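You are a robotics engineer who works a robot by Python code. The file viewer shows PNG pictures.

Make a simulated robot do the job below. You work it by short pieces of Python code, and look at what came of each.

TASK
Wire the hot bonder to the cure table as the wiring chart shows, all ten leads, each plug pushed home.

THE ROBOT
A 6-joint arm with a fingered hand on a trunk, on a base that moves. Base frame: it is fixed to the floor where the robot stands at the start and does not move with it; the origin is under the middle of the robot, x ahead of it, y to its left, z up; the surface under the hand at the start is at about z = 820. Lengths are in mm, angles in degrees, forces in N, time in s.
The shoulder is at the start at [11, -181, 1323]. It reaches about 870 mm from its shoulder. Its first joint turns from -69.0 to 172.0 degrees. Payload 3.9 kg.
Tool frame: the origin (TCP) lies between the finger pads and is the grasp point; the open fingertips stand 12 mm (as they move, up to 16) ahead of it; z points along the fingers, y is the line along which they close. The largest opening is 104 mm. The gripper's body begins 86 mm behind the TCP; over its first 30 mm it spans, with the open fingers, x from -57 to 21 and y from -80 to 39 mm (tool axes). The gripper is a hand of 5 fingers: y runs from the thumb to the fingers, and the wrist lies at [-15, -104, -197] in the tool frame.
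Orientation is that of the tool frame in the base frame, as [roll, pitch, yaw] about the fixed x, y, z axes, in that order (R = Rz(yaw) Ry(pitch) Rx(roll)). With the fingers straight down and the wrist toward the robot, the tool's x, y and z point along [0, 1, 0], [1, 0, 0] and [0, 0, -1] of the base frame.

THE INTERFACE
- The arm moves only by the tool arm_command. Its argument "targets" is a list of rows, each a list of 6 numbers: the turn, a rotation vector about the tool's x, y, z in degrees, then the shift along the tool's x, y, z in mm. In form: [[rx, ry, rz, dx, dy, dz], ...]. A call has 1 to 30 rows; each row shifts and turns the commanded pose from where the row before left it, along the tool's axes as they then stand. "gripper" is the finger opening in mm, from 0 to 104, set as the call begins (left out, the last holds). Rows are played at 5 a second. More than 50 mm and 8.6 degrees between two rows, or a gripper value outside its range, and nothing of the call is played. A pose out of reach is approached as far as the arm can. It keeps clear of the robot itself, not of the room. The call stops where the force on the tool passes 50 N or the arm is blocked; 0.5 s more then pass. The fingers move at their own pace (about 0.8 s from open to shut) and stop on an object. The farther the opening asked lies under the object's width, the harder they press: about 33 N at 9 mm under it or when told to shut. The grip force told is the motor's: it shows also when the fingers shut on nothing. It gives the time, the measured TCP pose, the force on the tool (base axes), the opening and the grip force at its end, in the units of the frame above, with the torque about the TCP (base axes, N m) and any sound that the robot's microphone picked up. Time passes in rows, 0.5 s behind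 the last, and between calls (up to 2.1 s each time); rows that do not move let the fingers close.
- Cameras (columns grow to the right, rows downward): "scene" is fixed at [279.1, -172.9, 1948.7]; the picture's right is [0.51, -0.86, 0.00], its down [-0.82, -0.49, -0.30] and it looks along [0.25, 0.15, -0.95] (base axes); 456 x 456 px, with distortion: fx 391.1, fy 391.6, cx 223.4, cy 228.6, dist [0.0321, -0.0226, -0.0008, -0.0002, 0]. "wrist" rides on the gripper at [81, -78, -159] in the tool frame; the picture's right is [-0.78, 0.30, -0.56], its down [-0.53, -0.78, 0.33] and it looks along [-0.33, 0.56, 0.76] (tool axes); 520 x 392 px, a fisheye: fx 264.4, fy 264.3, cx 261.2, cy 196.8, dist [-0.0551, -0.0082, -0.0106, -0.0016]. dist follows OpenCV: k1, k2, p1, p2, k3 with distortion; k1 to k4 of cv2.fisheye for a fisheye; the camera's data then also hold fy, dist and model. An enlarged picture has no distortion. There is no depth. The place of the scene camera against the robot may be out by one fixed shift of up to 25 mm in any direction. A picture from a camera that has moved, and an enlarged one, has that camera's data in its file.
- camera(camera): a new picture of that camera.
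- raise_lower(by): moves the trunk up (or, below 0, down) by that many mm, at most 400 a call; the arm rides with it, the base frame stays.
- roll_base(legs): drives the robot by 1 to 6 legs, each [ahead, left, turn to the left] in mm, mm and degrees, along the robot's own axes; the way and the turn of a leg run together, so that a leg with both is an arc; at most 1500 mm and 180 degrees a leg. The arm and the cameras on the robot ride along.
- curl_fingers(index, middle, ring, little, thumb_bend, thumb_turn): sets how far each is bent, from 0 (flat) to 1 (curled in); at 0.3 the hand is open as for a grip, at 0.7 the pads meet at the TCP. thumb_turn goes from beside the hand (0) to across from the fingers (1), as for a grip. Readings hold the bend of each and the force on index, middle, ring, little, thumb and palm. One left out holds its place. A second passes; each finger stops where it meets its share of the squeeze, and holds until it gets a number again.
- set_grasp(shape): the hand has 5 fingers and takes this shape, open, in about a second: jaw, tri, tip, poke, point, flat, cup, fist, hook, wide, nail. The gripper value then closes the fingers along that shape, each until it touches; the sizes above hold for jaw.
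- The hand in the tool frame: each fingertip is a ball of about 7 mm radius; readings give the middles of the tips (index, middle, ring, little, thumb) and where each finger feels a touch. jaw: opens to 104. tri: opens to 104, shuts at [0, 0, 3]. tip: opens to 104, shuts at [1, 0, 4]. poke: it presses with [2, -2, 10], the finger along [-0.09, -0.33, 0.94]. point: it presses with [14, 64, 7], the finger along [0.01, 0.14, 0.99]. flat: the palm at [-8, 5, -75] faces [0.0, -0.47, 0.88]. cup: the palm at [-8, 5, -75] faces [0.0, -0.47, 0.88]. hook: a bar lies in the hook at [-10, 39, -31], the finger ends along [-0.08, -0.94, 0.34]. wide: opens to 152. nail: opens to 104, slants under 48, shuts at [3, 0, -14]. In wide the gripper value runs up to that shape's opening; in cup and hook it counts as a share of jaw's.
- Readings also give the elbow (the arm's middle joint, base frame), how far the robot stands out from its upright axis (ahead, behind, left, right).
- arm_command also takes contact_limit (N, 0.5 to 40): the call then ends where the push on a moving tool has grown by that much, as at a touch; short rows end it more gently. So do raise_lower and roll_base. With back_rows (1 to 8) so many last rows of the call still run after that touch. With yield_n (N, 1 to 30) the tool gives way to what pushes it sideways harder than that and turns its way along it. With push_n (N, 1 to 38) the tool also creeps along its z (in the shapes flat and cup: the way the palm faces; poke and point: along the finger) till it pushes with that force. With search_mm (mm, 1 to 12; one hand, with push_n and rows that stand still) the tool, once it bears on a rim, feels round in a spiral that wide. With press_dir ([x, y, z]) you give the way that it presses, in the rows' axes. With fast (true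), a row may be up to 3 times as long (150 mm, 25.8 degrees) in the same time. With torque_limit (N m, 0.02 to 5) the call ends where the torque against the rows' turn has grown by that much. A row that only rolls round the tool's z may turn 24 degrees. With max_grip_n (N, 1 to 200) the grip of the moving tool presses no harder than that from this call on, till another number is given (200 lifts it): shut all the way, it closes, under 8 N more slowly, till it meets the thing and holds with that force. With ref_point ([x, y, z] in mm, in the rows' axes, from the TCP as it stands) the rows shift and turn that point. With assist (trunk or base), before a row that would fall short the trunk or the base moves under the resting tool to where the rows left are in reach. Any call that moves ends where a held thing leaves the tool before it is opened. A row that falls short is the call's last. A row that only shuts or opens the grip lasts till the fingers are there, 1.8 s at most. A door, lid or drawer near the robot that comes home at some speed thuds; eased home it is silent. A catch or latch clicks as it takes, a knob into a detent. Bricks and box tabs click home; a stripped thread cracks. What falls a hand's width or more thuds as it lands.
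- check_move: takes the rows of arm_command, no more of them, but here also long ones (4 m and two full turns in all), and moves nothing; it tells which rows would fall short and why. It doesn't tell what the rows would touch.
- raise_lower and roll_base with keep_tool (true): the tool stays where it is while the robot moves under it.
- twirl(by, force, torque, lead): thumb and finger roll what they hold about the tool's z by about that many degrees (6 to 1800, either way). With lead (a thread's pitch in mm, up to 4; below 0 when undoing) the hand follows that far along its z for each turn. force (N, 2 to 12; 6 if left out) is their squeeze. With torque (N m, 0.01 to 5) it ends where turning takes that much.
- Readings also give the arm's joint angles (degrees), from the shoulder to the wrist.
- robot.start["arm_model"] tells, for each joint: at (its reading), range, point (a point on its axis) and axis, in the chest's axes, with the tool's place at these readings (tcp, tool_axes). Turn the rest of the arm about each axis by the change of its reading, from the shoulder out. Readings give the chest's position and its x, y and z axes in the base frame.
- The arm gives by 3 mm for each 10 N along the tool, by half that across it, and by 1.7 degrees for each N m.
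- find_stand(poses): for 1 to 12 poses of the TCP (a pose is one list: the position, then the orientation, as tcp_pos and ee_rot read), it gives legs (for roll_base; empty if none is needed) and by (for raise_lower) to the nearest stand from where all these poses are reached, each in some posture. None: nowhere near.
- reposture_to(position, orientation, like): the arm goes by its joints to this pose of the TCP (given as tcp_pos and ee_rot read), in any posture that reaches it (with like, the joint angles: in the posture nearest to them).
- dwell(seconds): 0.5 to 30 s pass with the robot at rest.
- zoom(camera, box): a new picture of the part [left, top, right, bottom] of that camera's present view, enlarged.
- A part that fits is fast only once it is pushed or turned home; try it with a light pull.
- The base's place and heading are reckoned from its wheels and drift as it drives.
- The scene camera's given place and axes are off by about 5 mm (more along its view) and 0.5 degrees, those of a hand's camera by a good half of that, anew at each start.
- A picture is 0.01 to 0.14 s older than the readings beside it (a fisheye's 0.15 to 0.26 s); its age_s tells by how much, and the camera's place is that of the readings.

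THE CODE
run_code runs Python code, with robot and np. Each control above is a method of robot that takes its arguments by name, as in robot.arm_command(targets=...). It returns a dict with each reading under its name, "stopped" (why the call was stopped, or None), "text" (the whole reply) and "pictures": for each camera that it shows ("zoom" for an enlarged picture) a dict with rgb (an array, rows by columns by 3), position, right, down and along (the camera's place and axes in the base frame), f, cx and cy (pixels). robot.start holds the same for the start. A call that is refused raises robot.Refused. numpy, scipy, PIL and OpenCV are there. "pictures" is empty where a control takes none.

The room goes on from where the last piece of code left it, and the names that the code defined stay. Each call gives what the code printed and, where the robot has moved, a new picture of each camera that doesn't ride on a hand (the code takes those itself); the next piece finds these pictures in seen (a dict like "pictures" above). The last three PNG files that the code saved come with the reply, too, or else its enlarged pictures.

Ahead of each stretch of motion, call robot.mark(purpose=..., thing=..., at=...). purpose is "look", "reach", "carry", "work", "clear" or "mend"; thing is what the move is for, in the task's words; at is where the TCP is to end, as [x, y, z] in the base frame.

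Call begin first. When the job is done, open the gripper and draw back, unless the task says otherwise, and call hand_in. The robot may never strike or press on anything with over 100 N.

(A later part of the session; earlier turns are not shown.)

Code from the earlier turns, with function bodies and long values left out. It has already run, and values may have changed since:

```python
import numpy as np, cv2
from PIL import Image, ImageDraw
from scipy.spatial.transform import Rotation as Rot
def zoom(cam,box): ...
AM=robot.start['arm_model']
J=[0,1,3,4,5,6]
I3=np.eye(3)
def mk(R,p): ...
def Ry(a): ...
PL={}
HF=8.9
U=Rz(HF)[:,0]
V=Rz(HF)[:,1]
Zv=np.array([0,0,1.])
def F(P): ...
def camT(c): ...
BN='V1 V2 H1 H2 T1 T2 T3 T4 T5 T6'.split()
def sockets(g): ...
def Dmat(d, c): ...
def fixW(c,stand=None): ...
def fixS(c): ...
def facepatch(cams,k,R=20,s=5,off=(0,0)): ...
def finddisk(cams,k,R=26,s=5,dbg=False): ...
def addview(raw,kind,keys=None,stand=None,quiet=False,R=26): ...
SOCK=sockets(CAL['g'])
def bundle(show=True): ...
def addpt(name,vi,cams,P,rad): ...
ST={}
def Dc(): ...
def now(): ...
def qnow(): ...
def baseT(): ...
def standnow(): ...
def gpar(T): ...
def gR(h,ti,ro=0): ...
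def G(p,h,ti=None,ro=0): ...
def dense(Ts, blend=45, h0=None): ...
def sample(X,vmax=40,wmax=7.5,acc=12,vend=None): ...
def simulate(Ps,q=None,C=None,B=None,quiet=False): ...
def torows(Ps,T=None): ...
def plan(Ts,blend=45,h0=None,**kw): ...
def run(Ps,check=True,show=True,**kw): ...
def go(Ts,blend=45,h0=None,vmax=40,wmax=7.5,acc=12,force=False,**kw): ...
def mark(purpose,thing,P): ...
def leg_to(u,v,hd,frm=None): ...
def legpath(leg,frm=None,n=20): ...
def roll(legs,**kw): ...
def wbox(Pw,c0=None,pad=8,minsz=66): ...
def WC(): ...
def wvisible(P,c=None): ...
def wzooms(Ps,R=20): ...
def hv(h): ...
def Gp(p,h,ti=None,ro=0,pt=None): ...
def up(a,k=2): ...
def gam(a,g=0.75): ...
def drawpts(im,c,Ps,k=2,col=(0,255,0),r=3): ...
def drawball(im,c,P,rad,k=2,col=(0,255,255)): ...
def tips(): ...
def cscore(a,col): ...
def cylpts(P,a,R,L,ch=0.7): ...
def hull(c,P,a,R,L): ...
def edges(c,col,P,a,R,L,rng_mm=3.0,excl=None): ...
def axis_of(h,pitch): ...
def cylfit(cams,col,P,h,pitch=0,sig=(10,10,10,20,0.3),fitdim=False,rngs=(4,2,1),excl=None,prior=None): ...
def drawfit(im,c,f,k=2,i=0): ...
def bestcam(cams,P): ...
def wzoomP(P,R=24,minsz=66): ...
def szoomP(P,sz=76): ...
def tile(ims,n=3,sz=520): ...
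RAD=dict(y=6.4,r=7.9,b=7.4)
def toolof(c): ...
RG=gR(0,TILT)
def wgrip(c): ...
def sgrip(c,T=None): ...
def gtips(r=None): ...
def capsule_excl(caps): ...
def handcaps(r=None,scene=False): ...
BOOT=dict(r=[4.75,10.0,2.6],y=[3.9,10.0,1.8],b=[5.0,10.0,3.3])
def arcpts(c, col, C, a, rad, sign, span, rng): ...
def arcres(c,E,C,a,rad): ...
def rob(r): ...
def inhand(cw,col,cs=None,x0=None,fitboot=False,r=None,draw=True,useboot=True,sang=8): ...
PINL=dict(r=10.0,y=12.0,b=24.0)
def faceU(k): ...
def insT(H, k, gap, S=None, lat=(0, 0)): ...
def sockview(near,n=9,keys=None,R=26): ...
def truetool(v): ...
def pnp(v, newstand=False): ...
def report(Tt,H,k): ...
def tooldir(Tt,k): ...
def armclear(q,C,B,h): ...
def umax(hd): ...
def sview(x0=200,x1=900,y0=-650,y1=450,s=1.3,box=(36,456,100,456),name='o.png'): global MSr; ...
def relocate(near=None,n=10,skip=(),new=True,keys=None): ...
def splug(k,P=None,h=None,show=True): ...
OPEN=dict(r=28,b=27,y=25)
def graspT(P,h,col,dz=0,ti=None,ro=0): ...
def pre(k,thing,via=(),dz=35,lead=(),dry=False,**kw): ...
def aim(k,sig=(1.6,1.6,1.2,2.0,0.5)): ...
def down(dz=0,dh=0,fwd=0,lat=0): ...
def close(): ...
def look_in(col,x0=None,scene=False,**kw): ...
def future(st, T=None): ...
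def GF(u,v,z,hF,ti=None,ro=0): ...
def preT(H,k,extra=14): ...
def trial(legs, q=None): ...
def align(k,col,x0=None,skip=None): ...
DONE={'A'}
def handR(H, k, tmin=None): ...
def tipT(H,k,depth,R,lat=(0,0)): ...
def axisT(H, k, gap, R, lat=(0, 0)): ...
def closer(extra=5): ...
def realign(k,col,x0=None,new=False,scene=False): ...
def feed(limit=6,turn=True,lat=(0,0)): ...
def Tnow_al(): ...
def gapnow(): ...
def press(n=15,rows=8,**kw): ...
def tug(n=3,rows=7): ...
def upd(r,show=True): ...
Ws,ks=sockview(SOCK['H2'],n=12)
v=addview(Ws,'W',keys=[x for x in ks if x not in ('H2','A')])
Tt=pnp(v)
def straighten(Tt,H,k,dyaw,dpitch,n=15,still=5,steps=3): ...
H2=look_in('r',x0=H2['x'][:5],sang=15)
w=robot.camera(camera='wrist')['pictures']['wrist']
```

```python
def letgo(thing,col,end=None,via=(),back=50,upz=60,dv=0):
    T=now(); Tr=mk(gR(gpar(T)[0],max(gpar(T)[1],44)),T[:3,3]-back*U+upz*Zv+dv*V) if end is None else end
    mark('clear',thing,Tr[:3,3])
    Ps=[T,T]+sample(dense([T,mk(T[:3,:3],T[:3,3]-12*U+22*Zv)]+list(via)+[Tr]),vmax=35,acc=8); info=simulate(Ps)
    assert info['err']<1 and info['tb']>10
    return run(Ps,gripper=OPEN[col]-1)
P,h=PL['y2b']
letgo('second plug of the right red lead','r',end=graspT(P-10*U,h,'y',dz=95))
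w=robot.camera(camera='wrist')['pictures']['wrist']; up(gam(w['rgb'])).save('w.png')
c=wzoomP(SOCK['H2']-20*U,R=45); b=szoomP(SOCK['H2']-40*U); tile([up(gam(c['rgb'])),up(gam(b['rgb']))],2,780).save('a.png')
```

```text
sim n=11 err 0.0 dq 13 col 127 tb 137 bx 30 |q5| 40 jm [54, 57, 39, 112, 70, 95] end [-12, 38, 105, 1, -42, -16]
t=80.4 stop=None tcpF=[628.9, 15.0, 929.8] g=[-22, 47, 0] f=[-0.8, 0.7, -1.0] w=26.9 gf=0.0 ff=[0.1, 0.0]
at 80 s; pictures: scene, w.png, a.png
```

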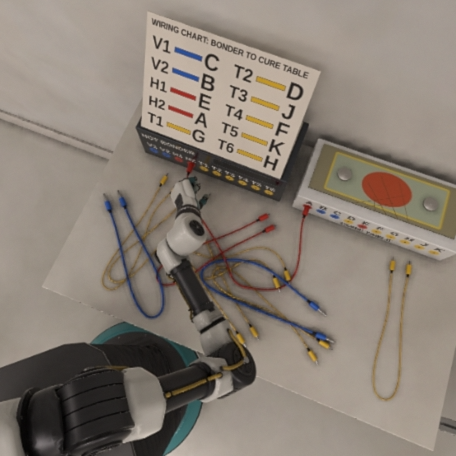

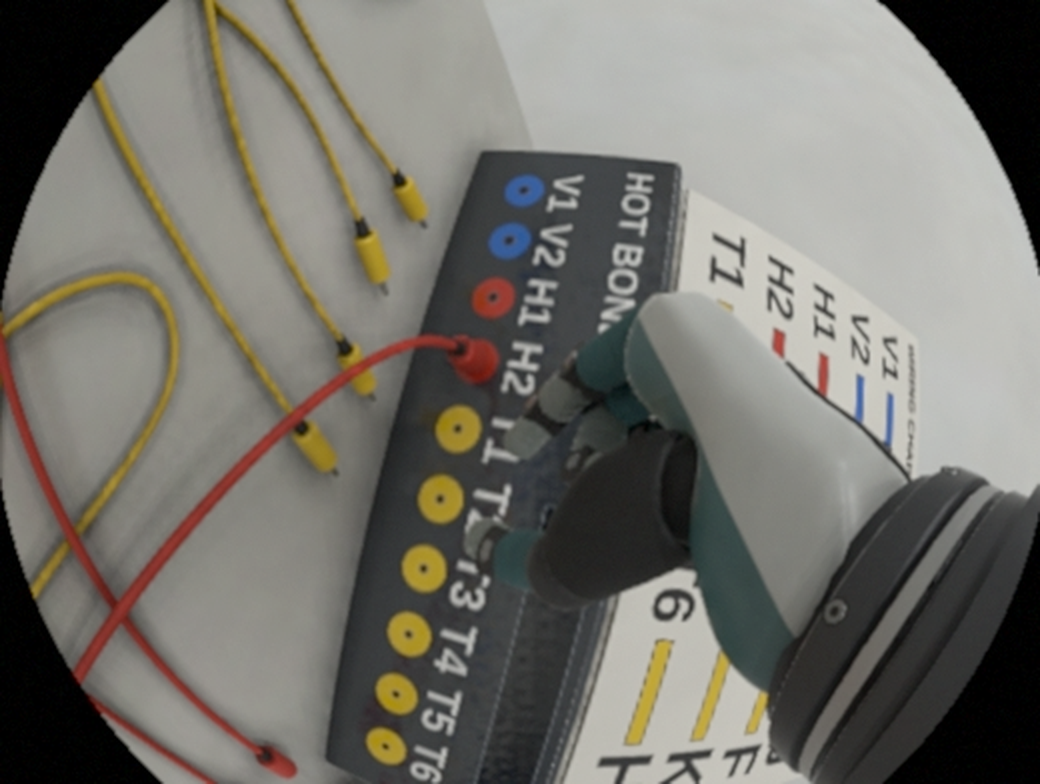

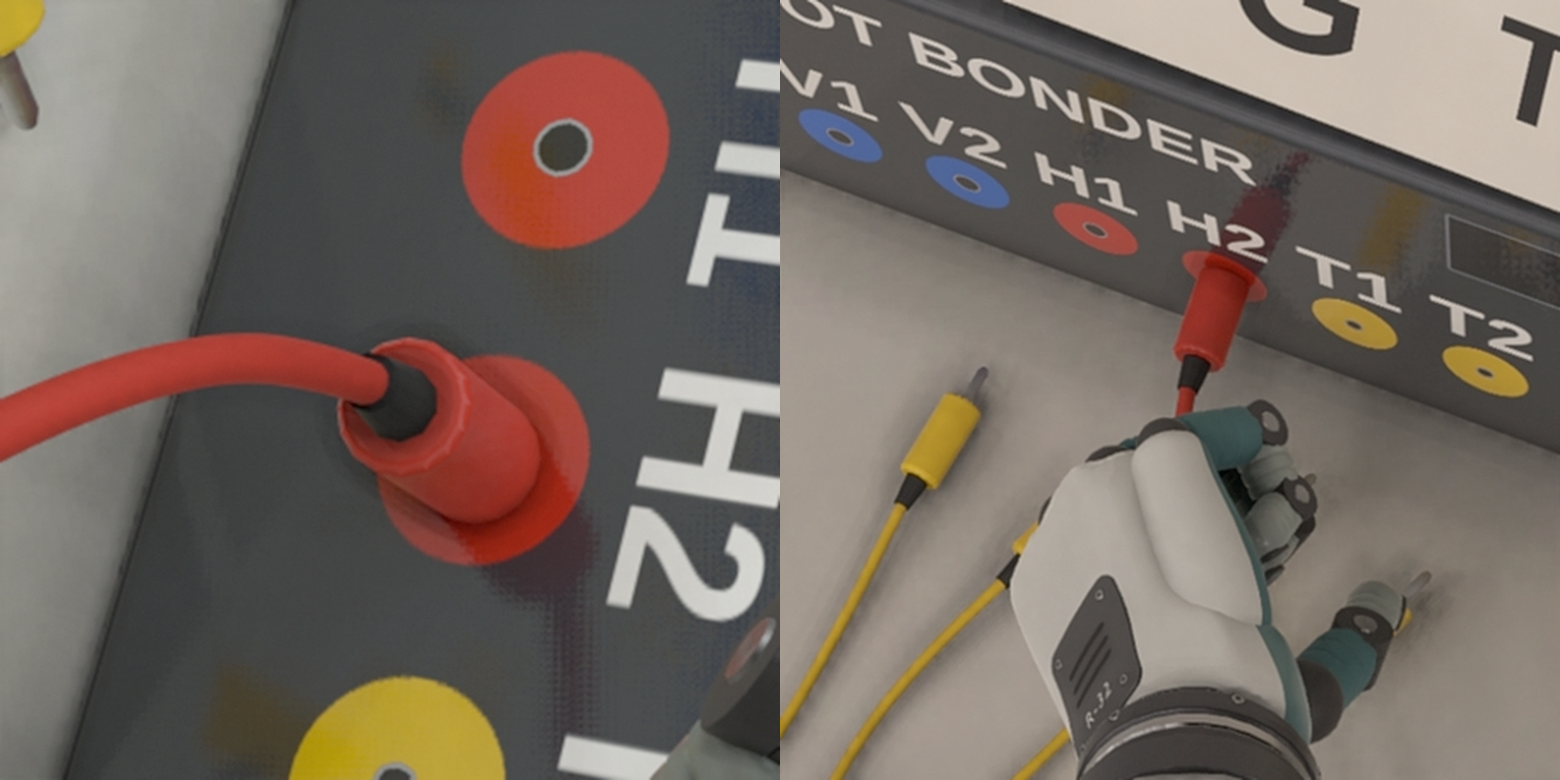

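```python
Tt=relocate(new=False,skip=DONE)
def bootcal(cw,f,col):
    a=f['a']; L=f['L']; x=np.array(BOOT[col],float)
    for rg in (1.2,0.6):
        Eb=arcpts(cw,col,f['P']-a*L/2,a,x[0],-1,75,rg); Ec=arcpts(cw,col,f['P']-a*(L/2+x[1]),a,x[2],1,55,rg)
        rb=arcres(cw,Eb,f['P']-a*L/2,a,x[0]); rc=arcres(cw,Ec,f['P']-a*(L/2+x[1]),a,x[2]); x[0]+=np.median(rb); x[2]+=np.median(rc)
    print('boot',x.round(2).tolist(),np.std(rb).round(2),np.std(rc).round(2),len(rb),len(rc)); return x
P,h=PL['y2b']; mark('reach','first plug of a yellow lead (T4-F)',graspT(P,h,'y')[:3,3])
go([graspT(P+8*hv(h),h,'y',dz=35)],gripper=25)
i1=aim('y2b'); k_,f_,_,c_=ST['aim']; bootcal(fixW(c_),f_,'y'); i1.resize((900,900),Image.LANCZOS).save('a.png')
```

```text
pnp e [-0.96, -0.51, 1.15, -0.0, -0.04, 0.11] drift change [0.07, 0.07, 0.0] worst 0.3 n 9
T2:(-0.5,1.4) r13.6 n90; T1:(-0.4,1.3) r13.6 n90; T3:(-0.6,1.5) r13.6 n90; T4:(-0.7,1.6) r13.6 n90; H1:(-0.2,1.1) r13.6 n90; T5:(-0.8,1.6) r13.6 n90; V2:(-0.1,1.0) r13.6 n90; T6:(-0.8,1.7) r13.6 n90; V1:(0.1,0.9) r13.6 n90; 
pnp e [-0.98, -0.48, 1.07, -0.0, -0.04, 0.11] drift change [0.06, 0.06, 0.0] worst 0.2 n 9
sim n=5 err 0.0 dq 4 col 110 tb 83 bx 106 |q5| 32 jm [53, 54, 38, 163, 72, 150] end [-7, 31, 91, -1, -32, -22]
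t=82.0 stop=None tcpF=[649.6, 9.9, 863.7] g=[-23, 47, 0] f=[0.3, 0.4, -0.3] w=23.6 gf=0.1 ff=[0.0, 0.0] 
aim y2b dP [-0.6, 0.3, -0.8] dh -0.1 pitch -0.7 inl 82 83
Traceback (most recent call last):
  File "code58", line 11, in <module>
    i1=aim('y2b'); k_,f_,_,c_=ST['aim']; bootcal(fixW(c_),f_,'y'); i1.resize((900,900),Image.LANCZOS).save('a.png')
                                         ~~~~~~~^^^^^^^^^^^^^^^^^
  File "code58", line 6, in bootcal
    Eb=arcpts(cw,col,f['P']-a*L/2,a,x[0],-1,75,rg); Ec=arcpts(cw,col,f['P']-a*(L/2+x[1]),a,x[2],1,55,rg)
KeyError: '_scy'
at 82 s; pictures: scene, 512_zoom.png, 513_zoom.png, 516_zoom.png
```

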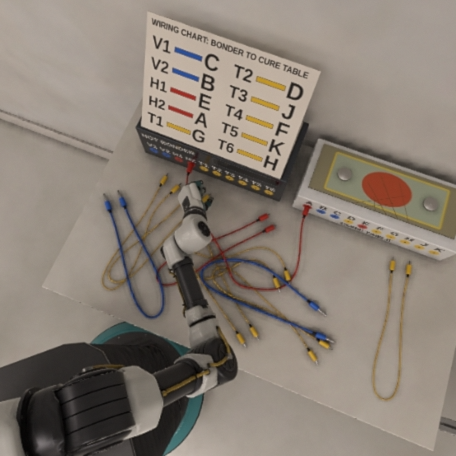

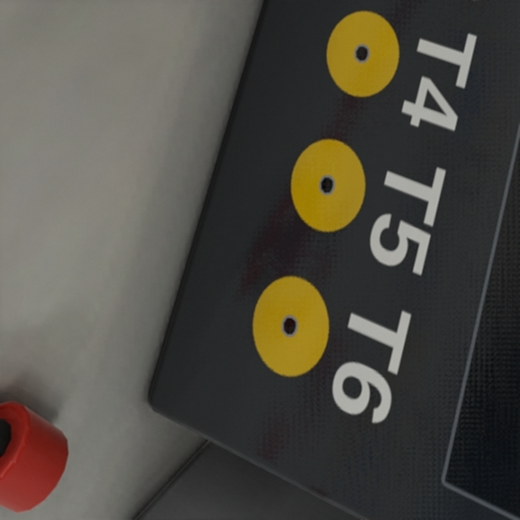

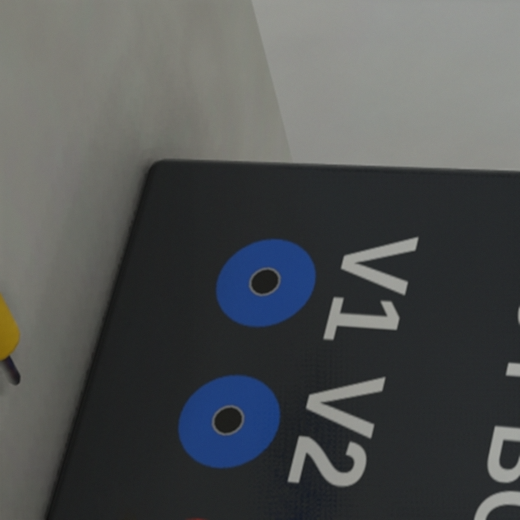

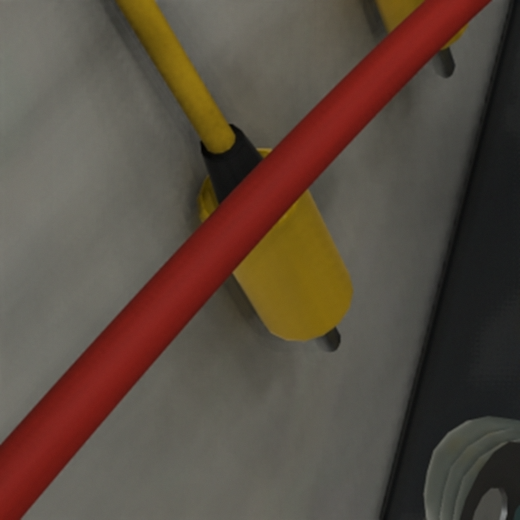

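```python
i2=down(); i2.resize((900,900),Image.LANCZOS).save('a.png')
```

```text
t=84.1 stop=None tcpF=[641.6, 15.5, 830.6] g=[-23, 47, 0] f=[1.2, 0.9, 3.5] w=28.0 gf=4.6 ff=[1.7, 1.3] 
plug from between the tips [5.2, -2.4, -2.1] h 0.4 inl 83 84
at 84 s; pictures: scene, a.png
```

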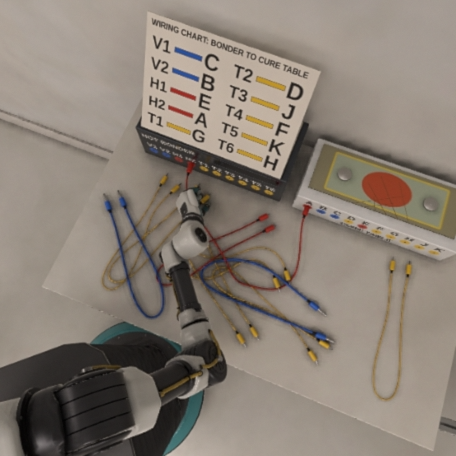

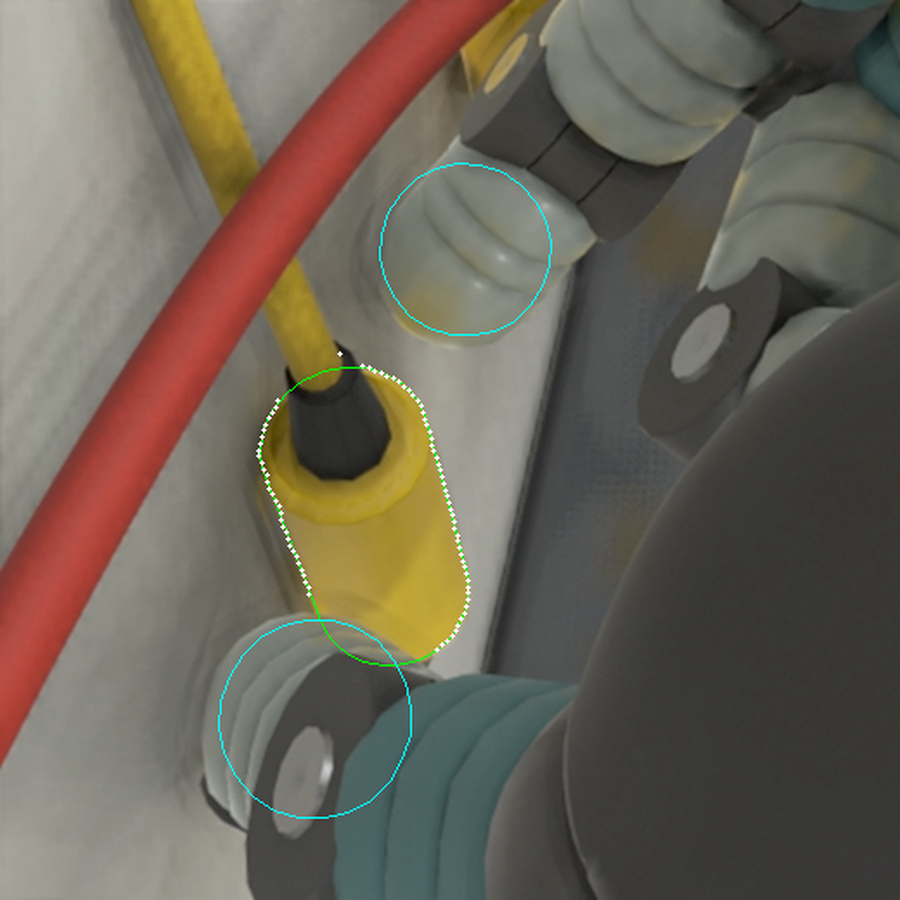

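```python
c=wgrip(zoom('wrist',[220,205,295,280])); g=ST['down']
g=cylfit([c],'y',g['P'],g['h'],sig=(1.5,1.5,1.5,0.7,0.5),rngs=(1.5,1),excl=capsule_excl(handcaps())); print(g['P'],g['h'],g['pitch'])
BOOT['y']=[3.4,10,1.6]; BOOT['y']=list(bootcal(c,g,'y'))
close()
H0y=dict(h=2,pitch=2,front=np.array([20,1,-4.]),a=axis_of(2,2),col='y')
mark('carry','first plug of a yellow lead, to socket T4',preT(H0y,'T4')[:3,3])
T=now(); r=go([mk(T[:3,:3],T[:3,3]+14*Zv),mk(gR(gpar(T)[0]+5,47),T[:3,3]+36*Zv+15*hv(gpar(T)[0]))],vmax=20,acc=7)
H=look_in('y',sang=15); H['im'][0].save('a.png')
```

```text
[ 8.2 -1.9 -4.1] 0.3965682424194734 -0.30162549437237113
boot [3.52, 10.0, 1.32] 0.09 0.09 21 21
t=85.0 stop=None tcpF=[641.1, 15.7, 830.7] g=[-23, 47, 0] f=[-0.8, 0.5, 3.6] w=14.0 gf=32.7 ff=[25.1, 25.2] [('mean force', [0.1, 0.3, 3.1])]
sim n=5 err 0.0 dq 6 col 94 tb 50 bx 100 |q5| 27 jm [58, 49, 53, 156, 86, 142] end [-8, 34, 91, 8, -29, -30]
t=86.5 stop=stopped in row 5: the held thing left the tool; the commanded pose is now t tcpF=[651.4, 11.7, 857.0] g=[-19, 47, 0] f=[-0.5, 0.3, 0.1] w=0.0 gf=8.0 ff=[0.1, 0.0] 
t: 86.5
tcp_pos: [647.4, 97.9, 857.0]
ee_rot: [-179.8, 47.0, 169.0]
wrist_force: [-0.5, 0.2, 0.1]
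moment: [-0.01, 0.03, 0.03]
width: 0.0
gripper_force: 8.0
shape: tip
bend: [0.67, 0.93, 0.95, 0.96, 0.7, 1.0]
finger forces: [0.1, 0.0, 0.0, 0.0, 0.0, 0.0]
fingertips: [[1.1, 7.1, 4.2], [-9.0, -3.1, -47.2], [-24.8, -7.6, -56.0], [-36.0, -8.9, -61.7], [-1.0, -4.6, 3.4]]
joint angles: [-7.3, 31.6, 0.0, 90.6, 4.4, -30.1, -28.3]
elbow: [248.0, -162.2, 1040.8]
joints allow a turn about the tool's z of: [10.0, -150.0]
trunk travel left (down, up): [-425.0, 32.0]
robot x, y, heading: [-31.0, 60.7, 50.1]

in hand: P [2.53, 1.22, -4.82] h -14.3+-11.3 pitch -26.4+-3.9 front [14.68, -1.88, -11.03] grip 14.8 mid [2.7, 1.2, -2.6] inl 9/12 (w12 s0 b0 c0) off [0.0, 0.0, 0.0]
at 86 s; pictures: scene, a.png
```

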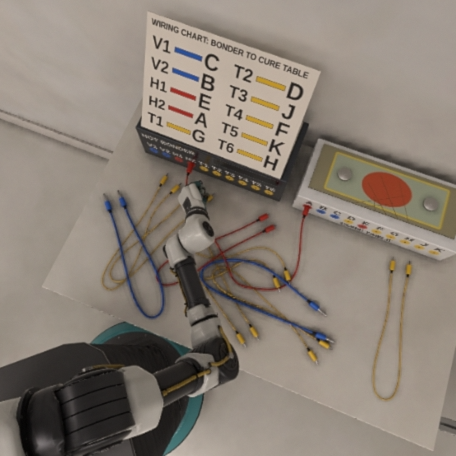

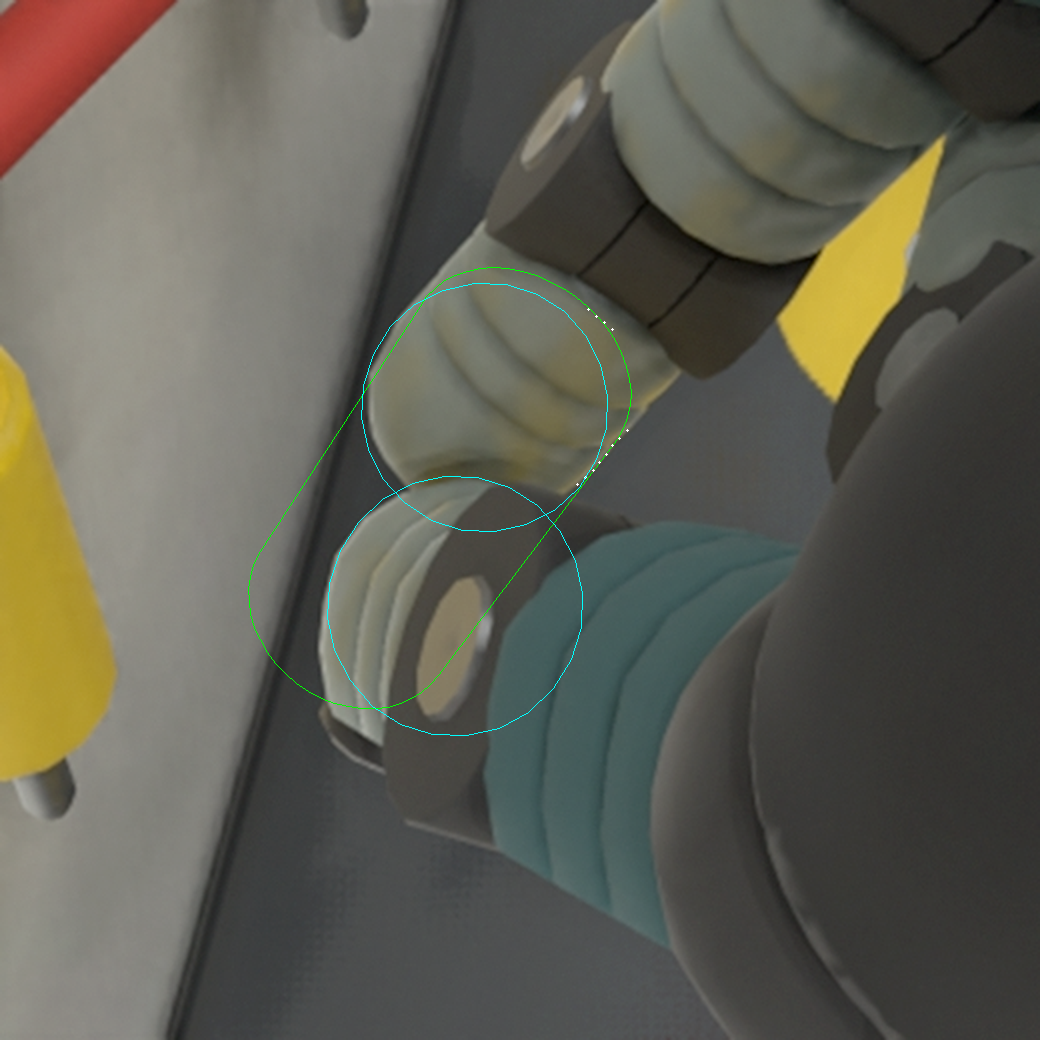

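```python
P,h=PL['y2b']
c=wzoomP(P,R=40,minsz=100); cw=fixW(c); f=cylfit([cw],'y',P,h,sig=(6,6,0.8,10,0.5),rngs=(6,4,2,1)); print(F(f['P']),f['h']-HF,f['n'],f['ne'])
im=up(gam(c['rgb']),1); drawfit(im,cw,f,1)
b=fixS(szoomP(P)); tile([im,up(gam(b['rgb']),1)],2,700).save('a.png')
```

```text
[651.1   1.9 826.5] -25.67973156685955 108 108
at 86 s; pictures: a.png
```

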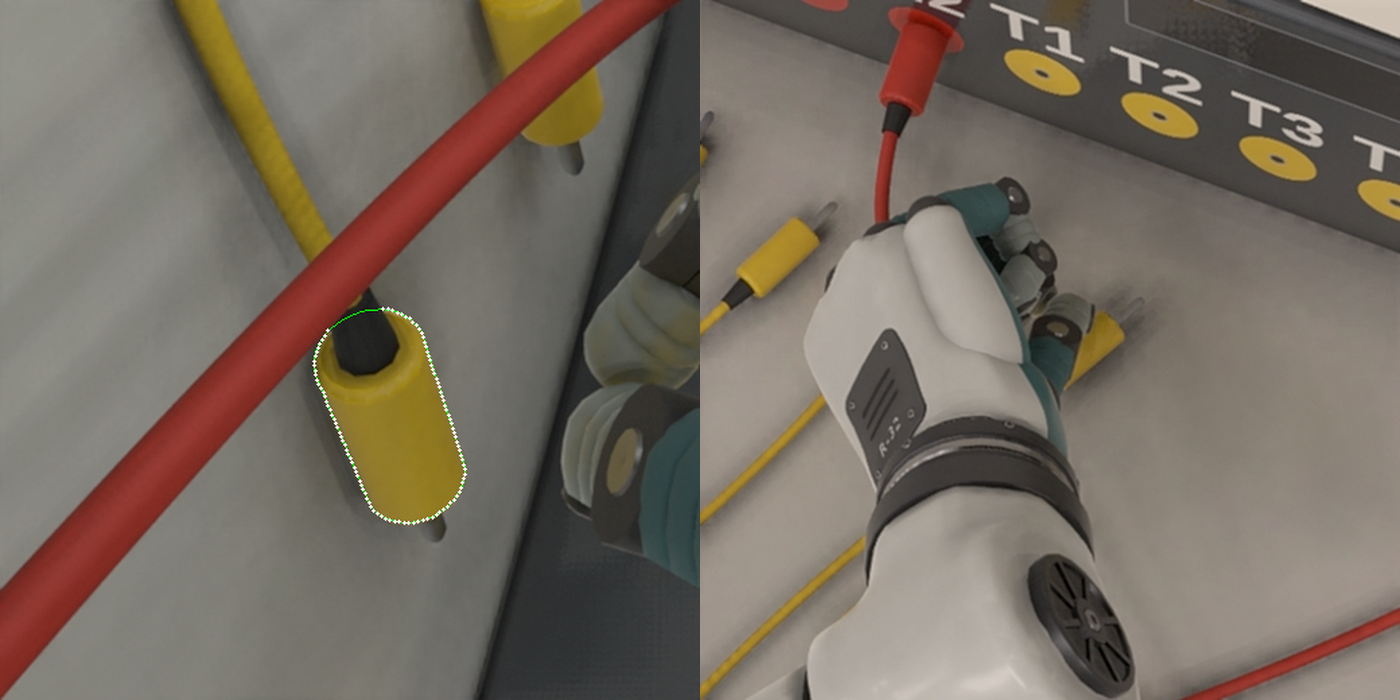

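```python
PT=52; BACK=3.5
def graspT(P,h,col,dz=0,ti=None,ro=0):
    return Gp(np.asarray(P)-BACK*hv(h)+Zv*(dz+max(0,7.0-RAD[col])),h,PT if ti is None else ti,ro)
def down(dz=0,dh=0,fwd=0,lat=0,ti=None,lead=0,**kw):
    ti=PT if ti is None else ti
    k,f,Tt,c=ST['aim']; h=f['h']+dh; Tg=graspT(f['P']+fwd*hv(h)+lat*hv(h+90),h,k[0],dz,ti)
    Tm=mk(Tg[:3,:3],Tg[:3,3]+16*Zv); Ps=[Tt]*lead+sample(dense([Tt,Tm,Tg],blend=8),vmax=12,acc=6); simulate(Ps,quiet=True)
    r=upd(robot.arm_command(targets=torows(Ps,Tt),contact_limit=4,**kw)); ST['ti']=ti
    return between(k[0],-dh,[BACK-fwd,-lat,-max(0.5,7.8-RAD[k[0]])-dz])
def between(col,h=0,off=(3.5,0,-1)):
    c=zoom('wrist',[215,195,305,285]); w=wgrip(c); gt=gtips(); mid=(gt[0]+gt[4])/2; pit=47-ST['ti']; Rl=Ry(-pit)
    g=cylfit([w],col,mid+Rl@np.array(off,float),h,pit,sig=(1.5,1.5,1.5,2,0.7),rngs=(3,1.5,1),excl=capsule_excl(handcaps()))
    print('plug from between the tips',np.round(Rl.T@(g['P']-mid),1).tolist(),'h %.1f'%g['h'],'inl',g['n'],g['ne'],'tips',np.round((gt[[0,4]]-g['P'])@Rl,1).tolist(),ST['r'].get('touch'))
    im=up(gam(c['rgb']),1); drawfit(im,w,g,1)
    for t_ in gt[[0,4]]: drawball(im,w,t_,7,1)
    ST['down']=g; return im
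def close(n=10,push=3,rows=1):
    kw=dict(push_n=push,press_dir=[float(x) for x in now()[:3,:3].T@(-Zv)]) if push else {}
    return upd(robot.arm_command(targets=[[0]*6]*rows,gripper=0,max_grip_n=n,**kw))
PL['y2b']=(f['P'],f['h']); aim('y2b')
mark('mend','the slipped yellow plug',graspT(f['P'],f['h'],'y')[:3,3])
i1=down(lead=1,gripper=23)
close(10,3,4); i2=between('y'); tile([i1,i2],2,780).save('a.png')
```

```text
aim y2b dP [-0.1, -0.0, 0.1] dh 0.1 pitch -0.4 inl 108 108
Traceback (most recent call last):
  File "code62", line 23, in <module>
    i1=down(lead=1,gripper=23)
  File "code62", line 8, in down
    Tm=mk(Tg[:3,:3],Tg[:3,3]+16*Zv); Ps=[Tt]*lead+sample(dense([Tt,Tm,Tg],blend=8),vmax=12,acc=6); simulate(Ps,quiet=True)
                                                                                                   ~~~~~~~~^^^^^^^^^^^^^^^
TypeError: 'int' object is not subscriptable
at 86 s; pictures: 529_zoom.png
```

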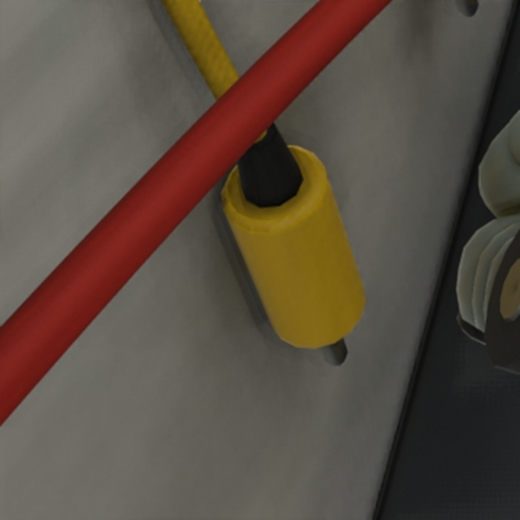

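```python
PT=np.array([AM['point'][j] for j in J],float); PTILT=52
def graspT(P,h,col,dz=0,ti=None,ro=0):
    return Gp(np.asarray(P)-BACK*hv(h)+Zv*(dz+max(0,7.0-RAD[col])),h,PTILT if ti is None else ti,ro)
def down(dz=0,dh=0,fwd=0,lat=0,ti=None,lead=0,**kw):
    ti=PTILT if ti is None else ti
    k,f,Tt,c=ST['aim']; h=f['h']+dh; Tg=graspT(f['P']+fwd*hv(h)+lat*hv(h+90),h,k[0],dz,ti)
    Tm=mk(Tg[:3,:3],Tg[:3,3]+16*Zv); Ps=[Tt]*lead+sample(dense([Tt,Tm,Tg],blend=8),vmax=12,acc=6); info=simulate(Ps,quiet=True); assert info['err']<1
    r=upd(robot.arm_command(targets=torows(Ps,Tt),contact_limit=4,**kw)); ST['ti']=ti
    return between(k[0],-dh,[BACK-fwd,-lat,-max(0.5,7.8-RAD[k[0]])-dz])
i1=down(lead=1,gripper=23)
close(10,3,4); i2=between('y'); tile([i1,i2],2,780).save('a.png')
```

```text
t=89.0 stop=None tcpF=[645.4, 5.5, 830.0] g=[-25, 52, 0] f=[-0.1, 0.2, -0.2] w=25.7 gf=0.1 ff=[0.0, 0.0] 
plug from between the tips [3.7, 0.8, -1.4] h 0.2 inl 75 89 tips [[-3.2, 18.6, 1.4], [-4.1, -20.1, 1.5]] None
t=91.6 stop=None tcpF=[645.7, 5.7, 831.9] g=[-25, 52, 0] f=[1.1, 0.7, 3.3] w=8.1 gf=10.1 ff=[12.1, 8.7] [('mean force', [1.3, 0.5, 4.1])]
plug from between the tips [4.0, -1.3, -1.1] h -0.6 inl 36 44 tips [[-4.1, 12.6, -0.3], [-4.0, -9.9, 2.4]] [[3.3, 7.5, 5.6], None, None, None, [-0.2, -7.2, 3.9]]
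at 92 s; pictures: scene, a.png
```

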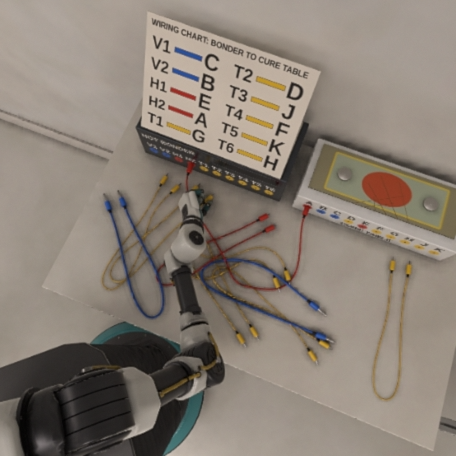

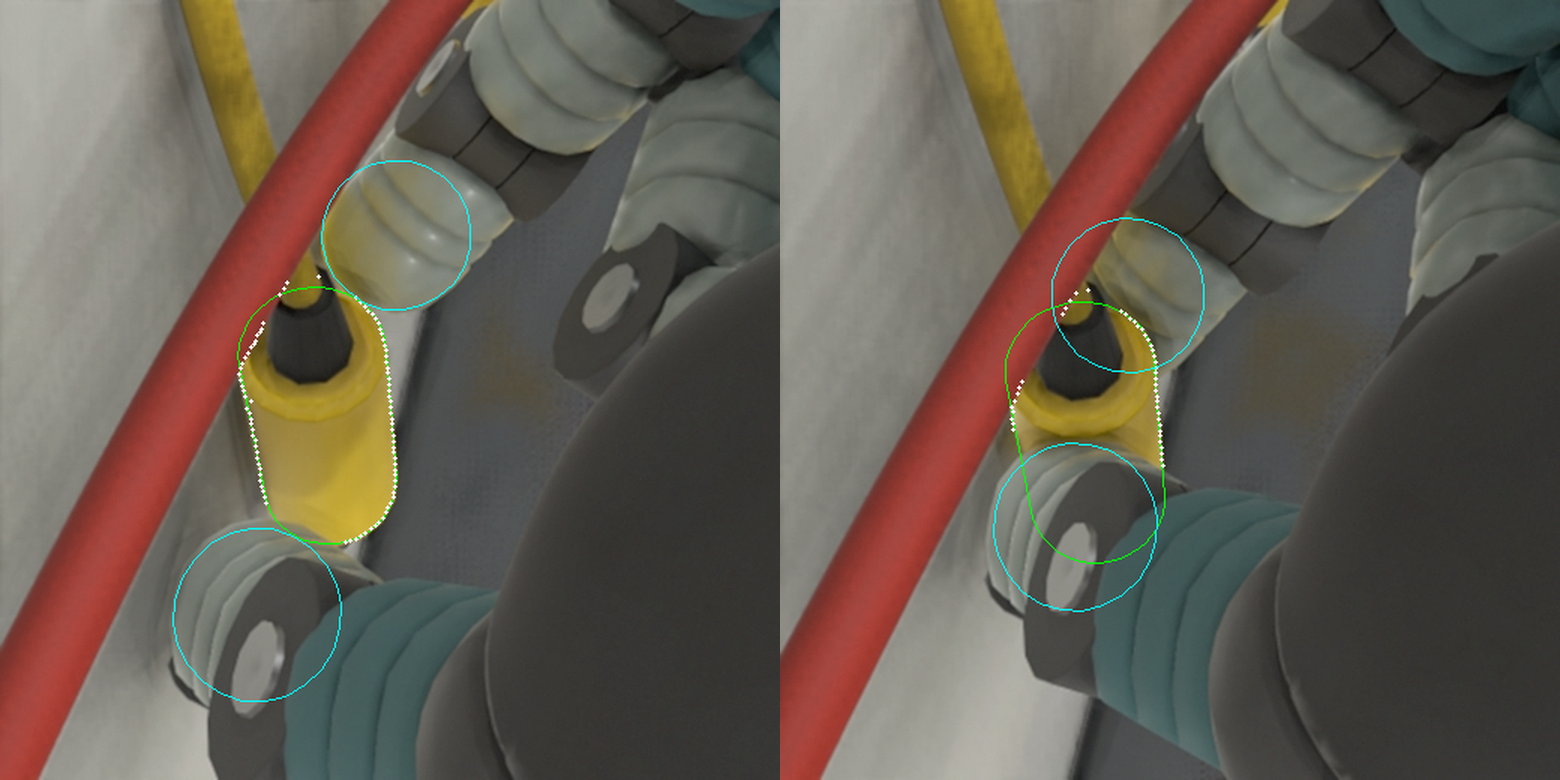

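```python
mark('carry','first plug of a yellow lead, to socket T4',preT(H0y,'T4')[:3,3])
T=now(); r=go([mk(T[:3,:3],T[:3,3]+12*Zv),mk(gR(gpar(T)[0]+5,PTILT),T[:3,3]+34*Zv+15*hv(gpar(T)[0]))],vmax=10,acc=5)
H=look_in('y',sang=15); H['im'][0].save('a.png'); print(r['fingertips'],r.get('touch'))
```

```text
sim n=6 err 0.0 dq 4 col 90 tb 25 bx 103 |q5| 24 jm [58, 48, 56, 141, 90, 152] end [-8, 32, 88, -6, -25, -20]
t=93.1 stop=None tcpF=[660.4, -0.3, 863.6] g=[-21, 52, 0] f=[0.1, 0.1, -1.0] w=7.8 gf=10.4 ff=[9.2, 9.2] 
in hand: P [5.93, -0.66, -5.76] h 4.0+-0.8 pitch -8.2+-0.5 front [19.75, 0.3, -7.77] grip 18.9 mid [1.3, -0.7, -3.1] inl 65/83 (w48 s0 b21 c14) off [0.0, -0.0, 0.0]
[[2.5, 10.6, 3.9], [-8.6, -1.4, -58.5], [-26.1, -5.4, -65.4], [-37.3, -5.8, -71.1], [0.3, -11.9, 2.3]] [[2.2, 4.1, 3.6], None, None, None, [-0.1, -7.4, 3.0]]
at 93 s; pictures: scene, a.png
```

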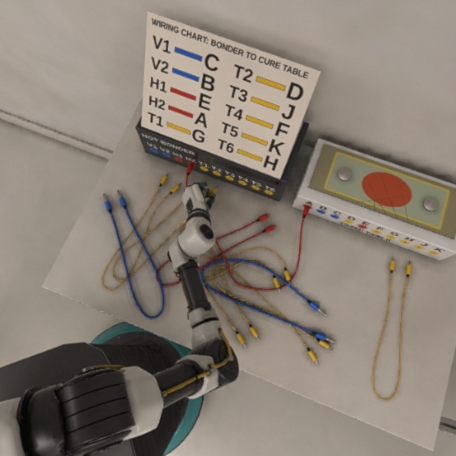

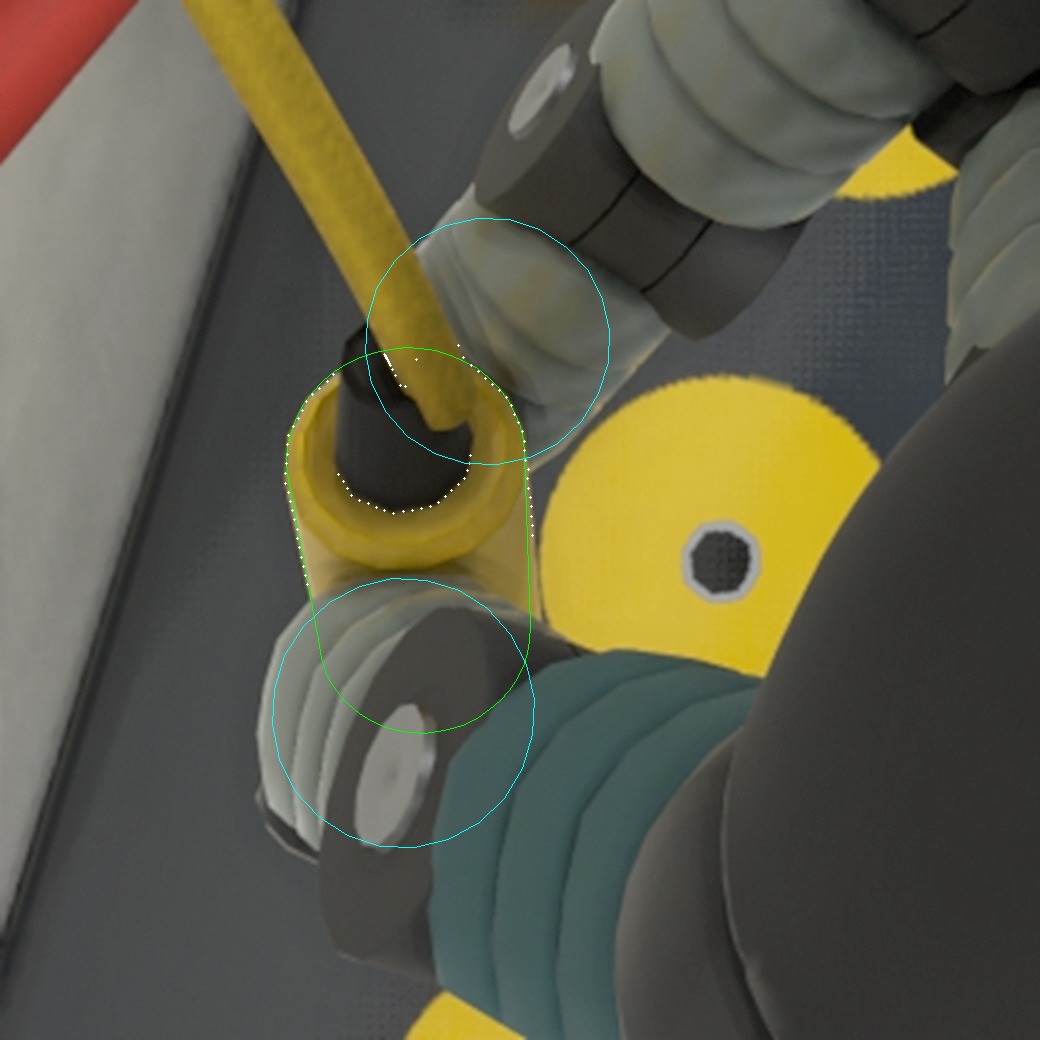

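```python
H=look_in('y',sang=15,x0=H['x'][:5]); i1=H['im'][0]
H=look_in('y',sang=15,x0=H['x'][:5],useboot=False); tile([i1,H['im'][0]],2,780).save('a.png')
```

```text
in hand: P [5.83, -0.67, -5.74] h 4.1+-0.7 pitch -8.3+-0.5 front [19.65, 0.34, -7.76] grip 18.8 mid [1.3, -0.7, -3.1] inl 64/81 (w48 s0 b21 c12) off [-0.0, -0.0, -0.0]
in hand: P [4.29, -0.94, -5.25] h 7.3+-4.2 pitch -8.8+-2.1 front [18.01, 0.82, -7.41] grip 17.2 mid [1.3, -0.7, -3.1] inl 50/54 (w54 s0 b0 c0) off [0.0, 0.0, 0.0]
at 93 s; pictures: a.png
```

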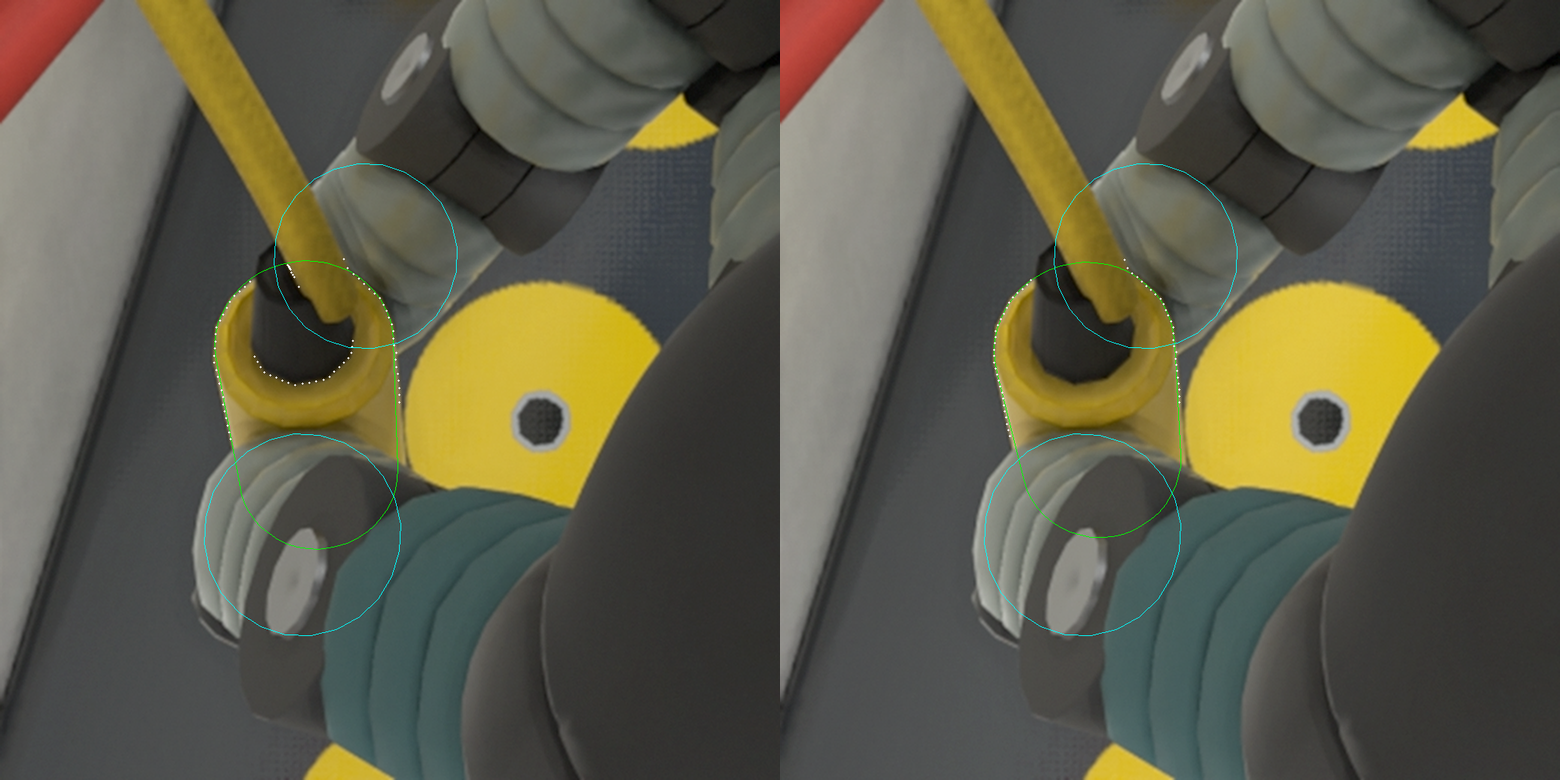

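```python
def run(Ps,check=True,show=True,settle=0,**kw):
    rows=torows(Ps)+[[0]*6]*settle
    if check:
        tx=robot.check_move(targets=rows[:30])['text']
        if 'every row' not in tx: print(tx); raise RuntimeError('not in reach')
    for i in range(0,len(rows),30):
        r=robot.arm_command(targets=rows[i:i+30],**kw); upd(r,show)
        if r['stopped']: break
    return r
def preT(H,k,extra=14): return tipT(H,k,-extra,handR(H,k))
def closer(extra=5):
    k,H,Tt,r0=ST['al']; Tg=tipT(H,k,-extra,handR(H,k)); Ps=sample(dense([Tt,Tg]),vmax=20,wmax=5,acc=7); info=simulate(Ps,quiet=True); assert info['err']<1
    return upd(robot.arm_command(targets=torows(Ps,Tt)+[[0]*6]*2))
Hn=dict(H); Hn.update(h=3,pitch=-5,a=axis_of(3,-5),front=np.array([19.5,0,-6.7]))
Tp=preT(Hn,'T4',12); p=F(Tp[:3,3]); Ps,info=plan([GF(660,p[1]+12,872,-8,52),Tp]); print(info['Q'].round())
```

```text
sim n=6 err 0.0 dq 23 col 110 tb 65 bx 76 |q5| 7 jm [45, 54, 56, 99, 89, 99] end [-20, 56, 87, 65, -8, -73]
[[ -8.  31.  88.  -8. -26. -20.]
 [-10.  34.  88.  -4. -23. -21.]
 [-13.  39.  88.   1. -19. -23.]
 [-19.  46.  88.  10. -11. -25.]
 [-21.  51.  88.  27.  -7. -39.]
 [-21.  54.  88.  51.  -7. -60.]
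 [-20.  56.  87.  65.  -8. -73.]]
at 93 s; pictures: none, as the robot has not moved
```

```python
ST['roll']=0
def handR(H,k,tmin=None):
    T=insT(H,k,0); g=gpar(T); tm=(40.5 if k in BN else 39) if tmin is None else tmin
    return Rot.from_rotvec(faceU(k)*np.radians(ST['roll'])).as_matrix()@gR(g[0],np.clip(g[1],tm,57),0)
for ro in (-8,-15,-20):
    ST['roll']=ro; Tp=preT(Hn,'T4',12); p=F(Tp[:3,3]); Ps,info=plan([GF(660,p[1]+12,872,-8,52,ro),Tp])
```

```text
sim n=6 err 0.0 dq 13 col 110 tb 65 bx 76 |q5| 15 jm [47, 54, 53, 121, 89, 112] end [-18, 53, 88, 43, -15, -60]
sim n=7 err 0.0 dq 8 col 110 tb 65 bx 76 |q5| 23 jm [49, 54, 52, 130, 87, 114] end [-16, 51, 89, 34, -23, -58]
sim n=7 err 0.0 dq 7 col 110 tb 65 bx 76 |q5| 26 jm [51, 54, 51, 135, 82, 113] end [-14, 49, 89, 29, -28, -59]
at 93 s; pictures: none, as the robot has not moved
```

```python
ST['roll']=-15; Tp=preT(Hn,'T4',12); p=F(Tp[:3,3])
go([GF(660,p[1]+12,872,-8,52,-12),Tp],settle=2,vmax=30,acc=8)
H=realign('T4','y',np.r_[5.8,-0.6,-5.7,4,-6],scene=True); tile(H['im'],2,780).save('a.png')
```

```text
sim n=7 err 0.0 dq 8 col 110 tb 65 bx 76 |q5| 23 jm [49, 54, 52, 130, 89, 114] end [-16, 51, 89, 34, -23, -58]
t=95.0 stop=None tcpF=[681.5, -78.1, 869.5] g=[-3, 53, -15] f=[-0.2, 0.4, -0.4] w=7.8 gf=9.4 ff=[9.1, 9.0] [('mean force', [0.1, 0.7, -0.2])]
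pnp e [-0.76, -0.68, -1.21, 0.04, -0.0, 0.04] drift change [-0.15, -0.07, -0.01] worst 0.3 n 5
in hand: P [5.95, -1.17, -5.3] h 1.9+-0.4 pitch -6.4+-0.3 front [19.86, -0.72, -6.85] grip 18.8 mid [1.3, -0.7, -3.1] inl 138/149 (w58 s49 b21 c21) off [0.1, -1.9, -0.2]
T4 shoulder [-23.82, -1.77, -0.35] tip [-11.82, -2.08, -0.59] yaw -1.5 pitch -1.1
at 95 s; pictures: scene, a.png
```

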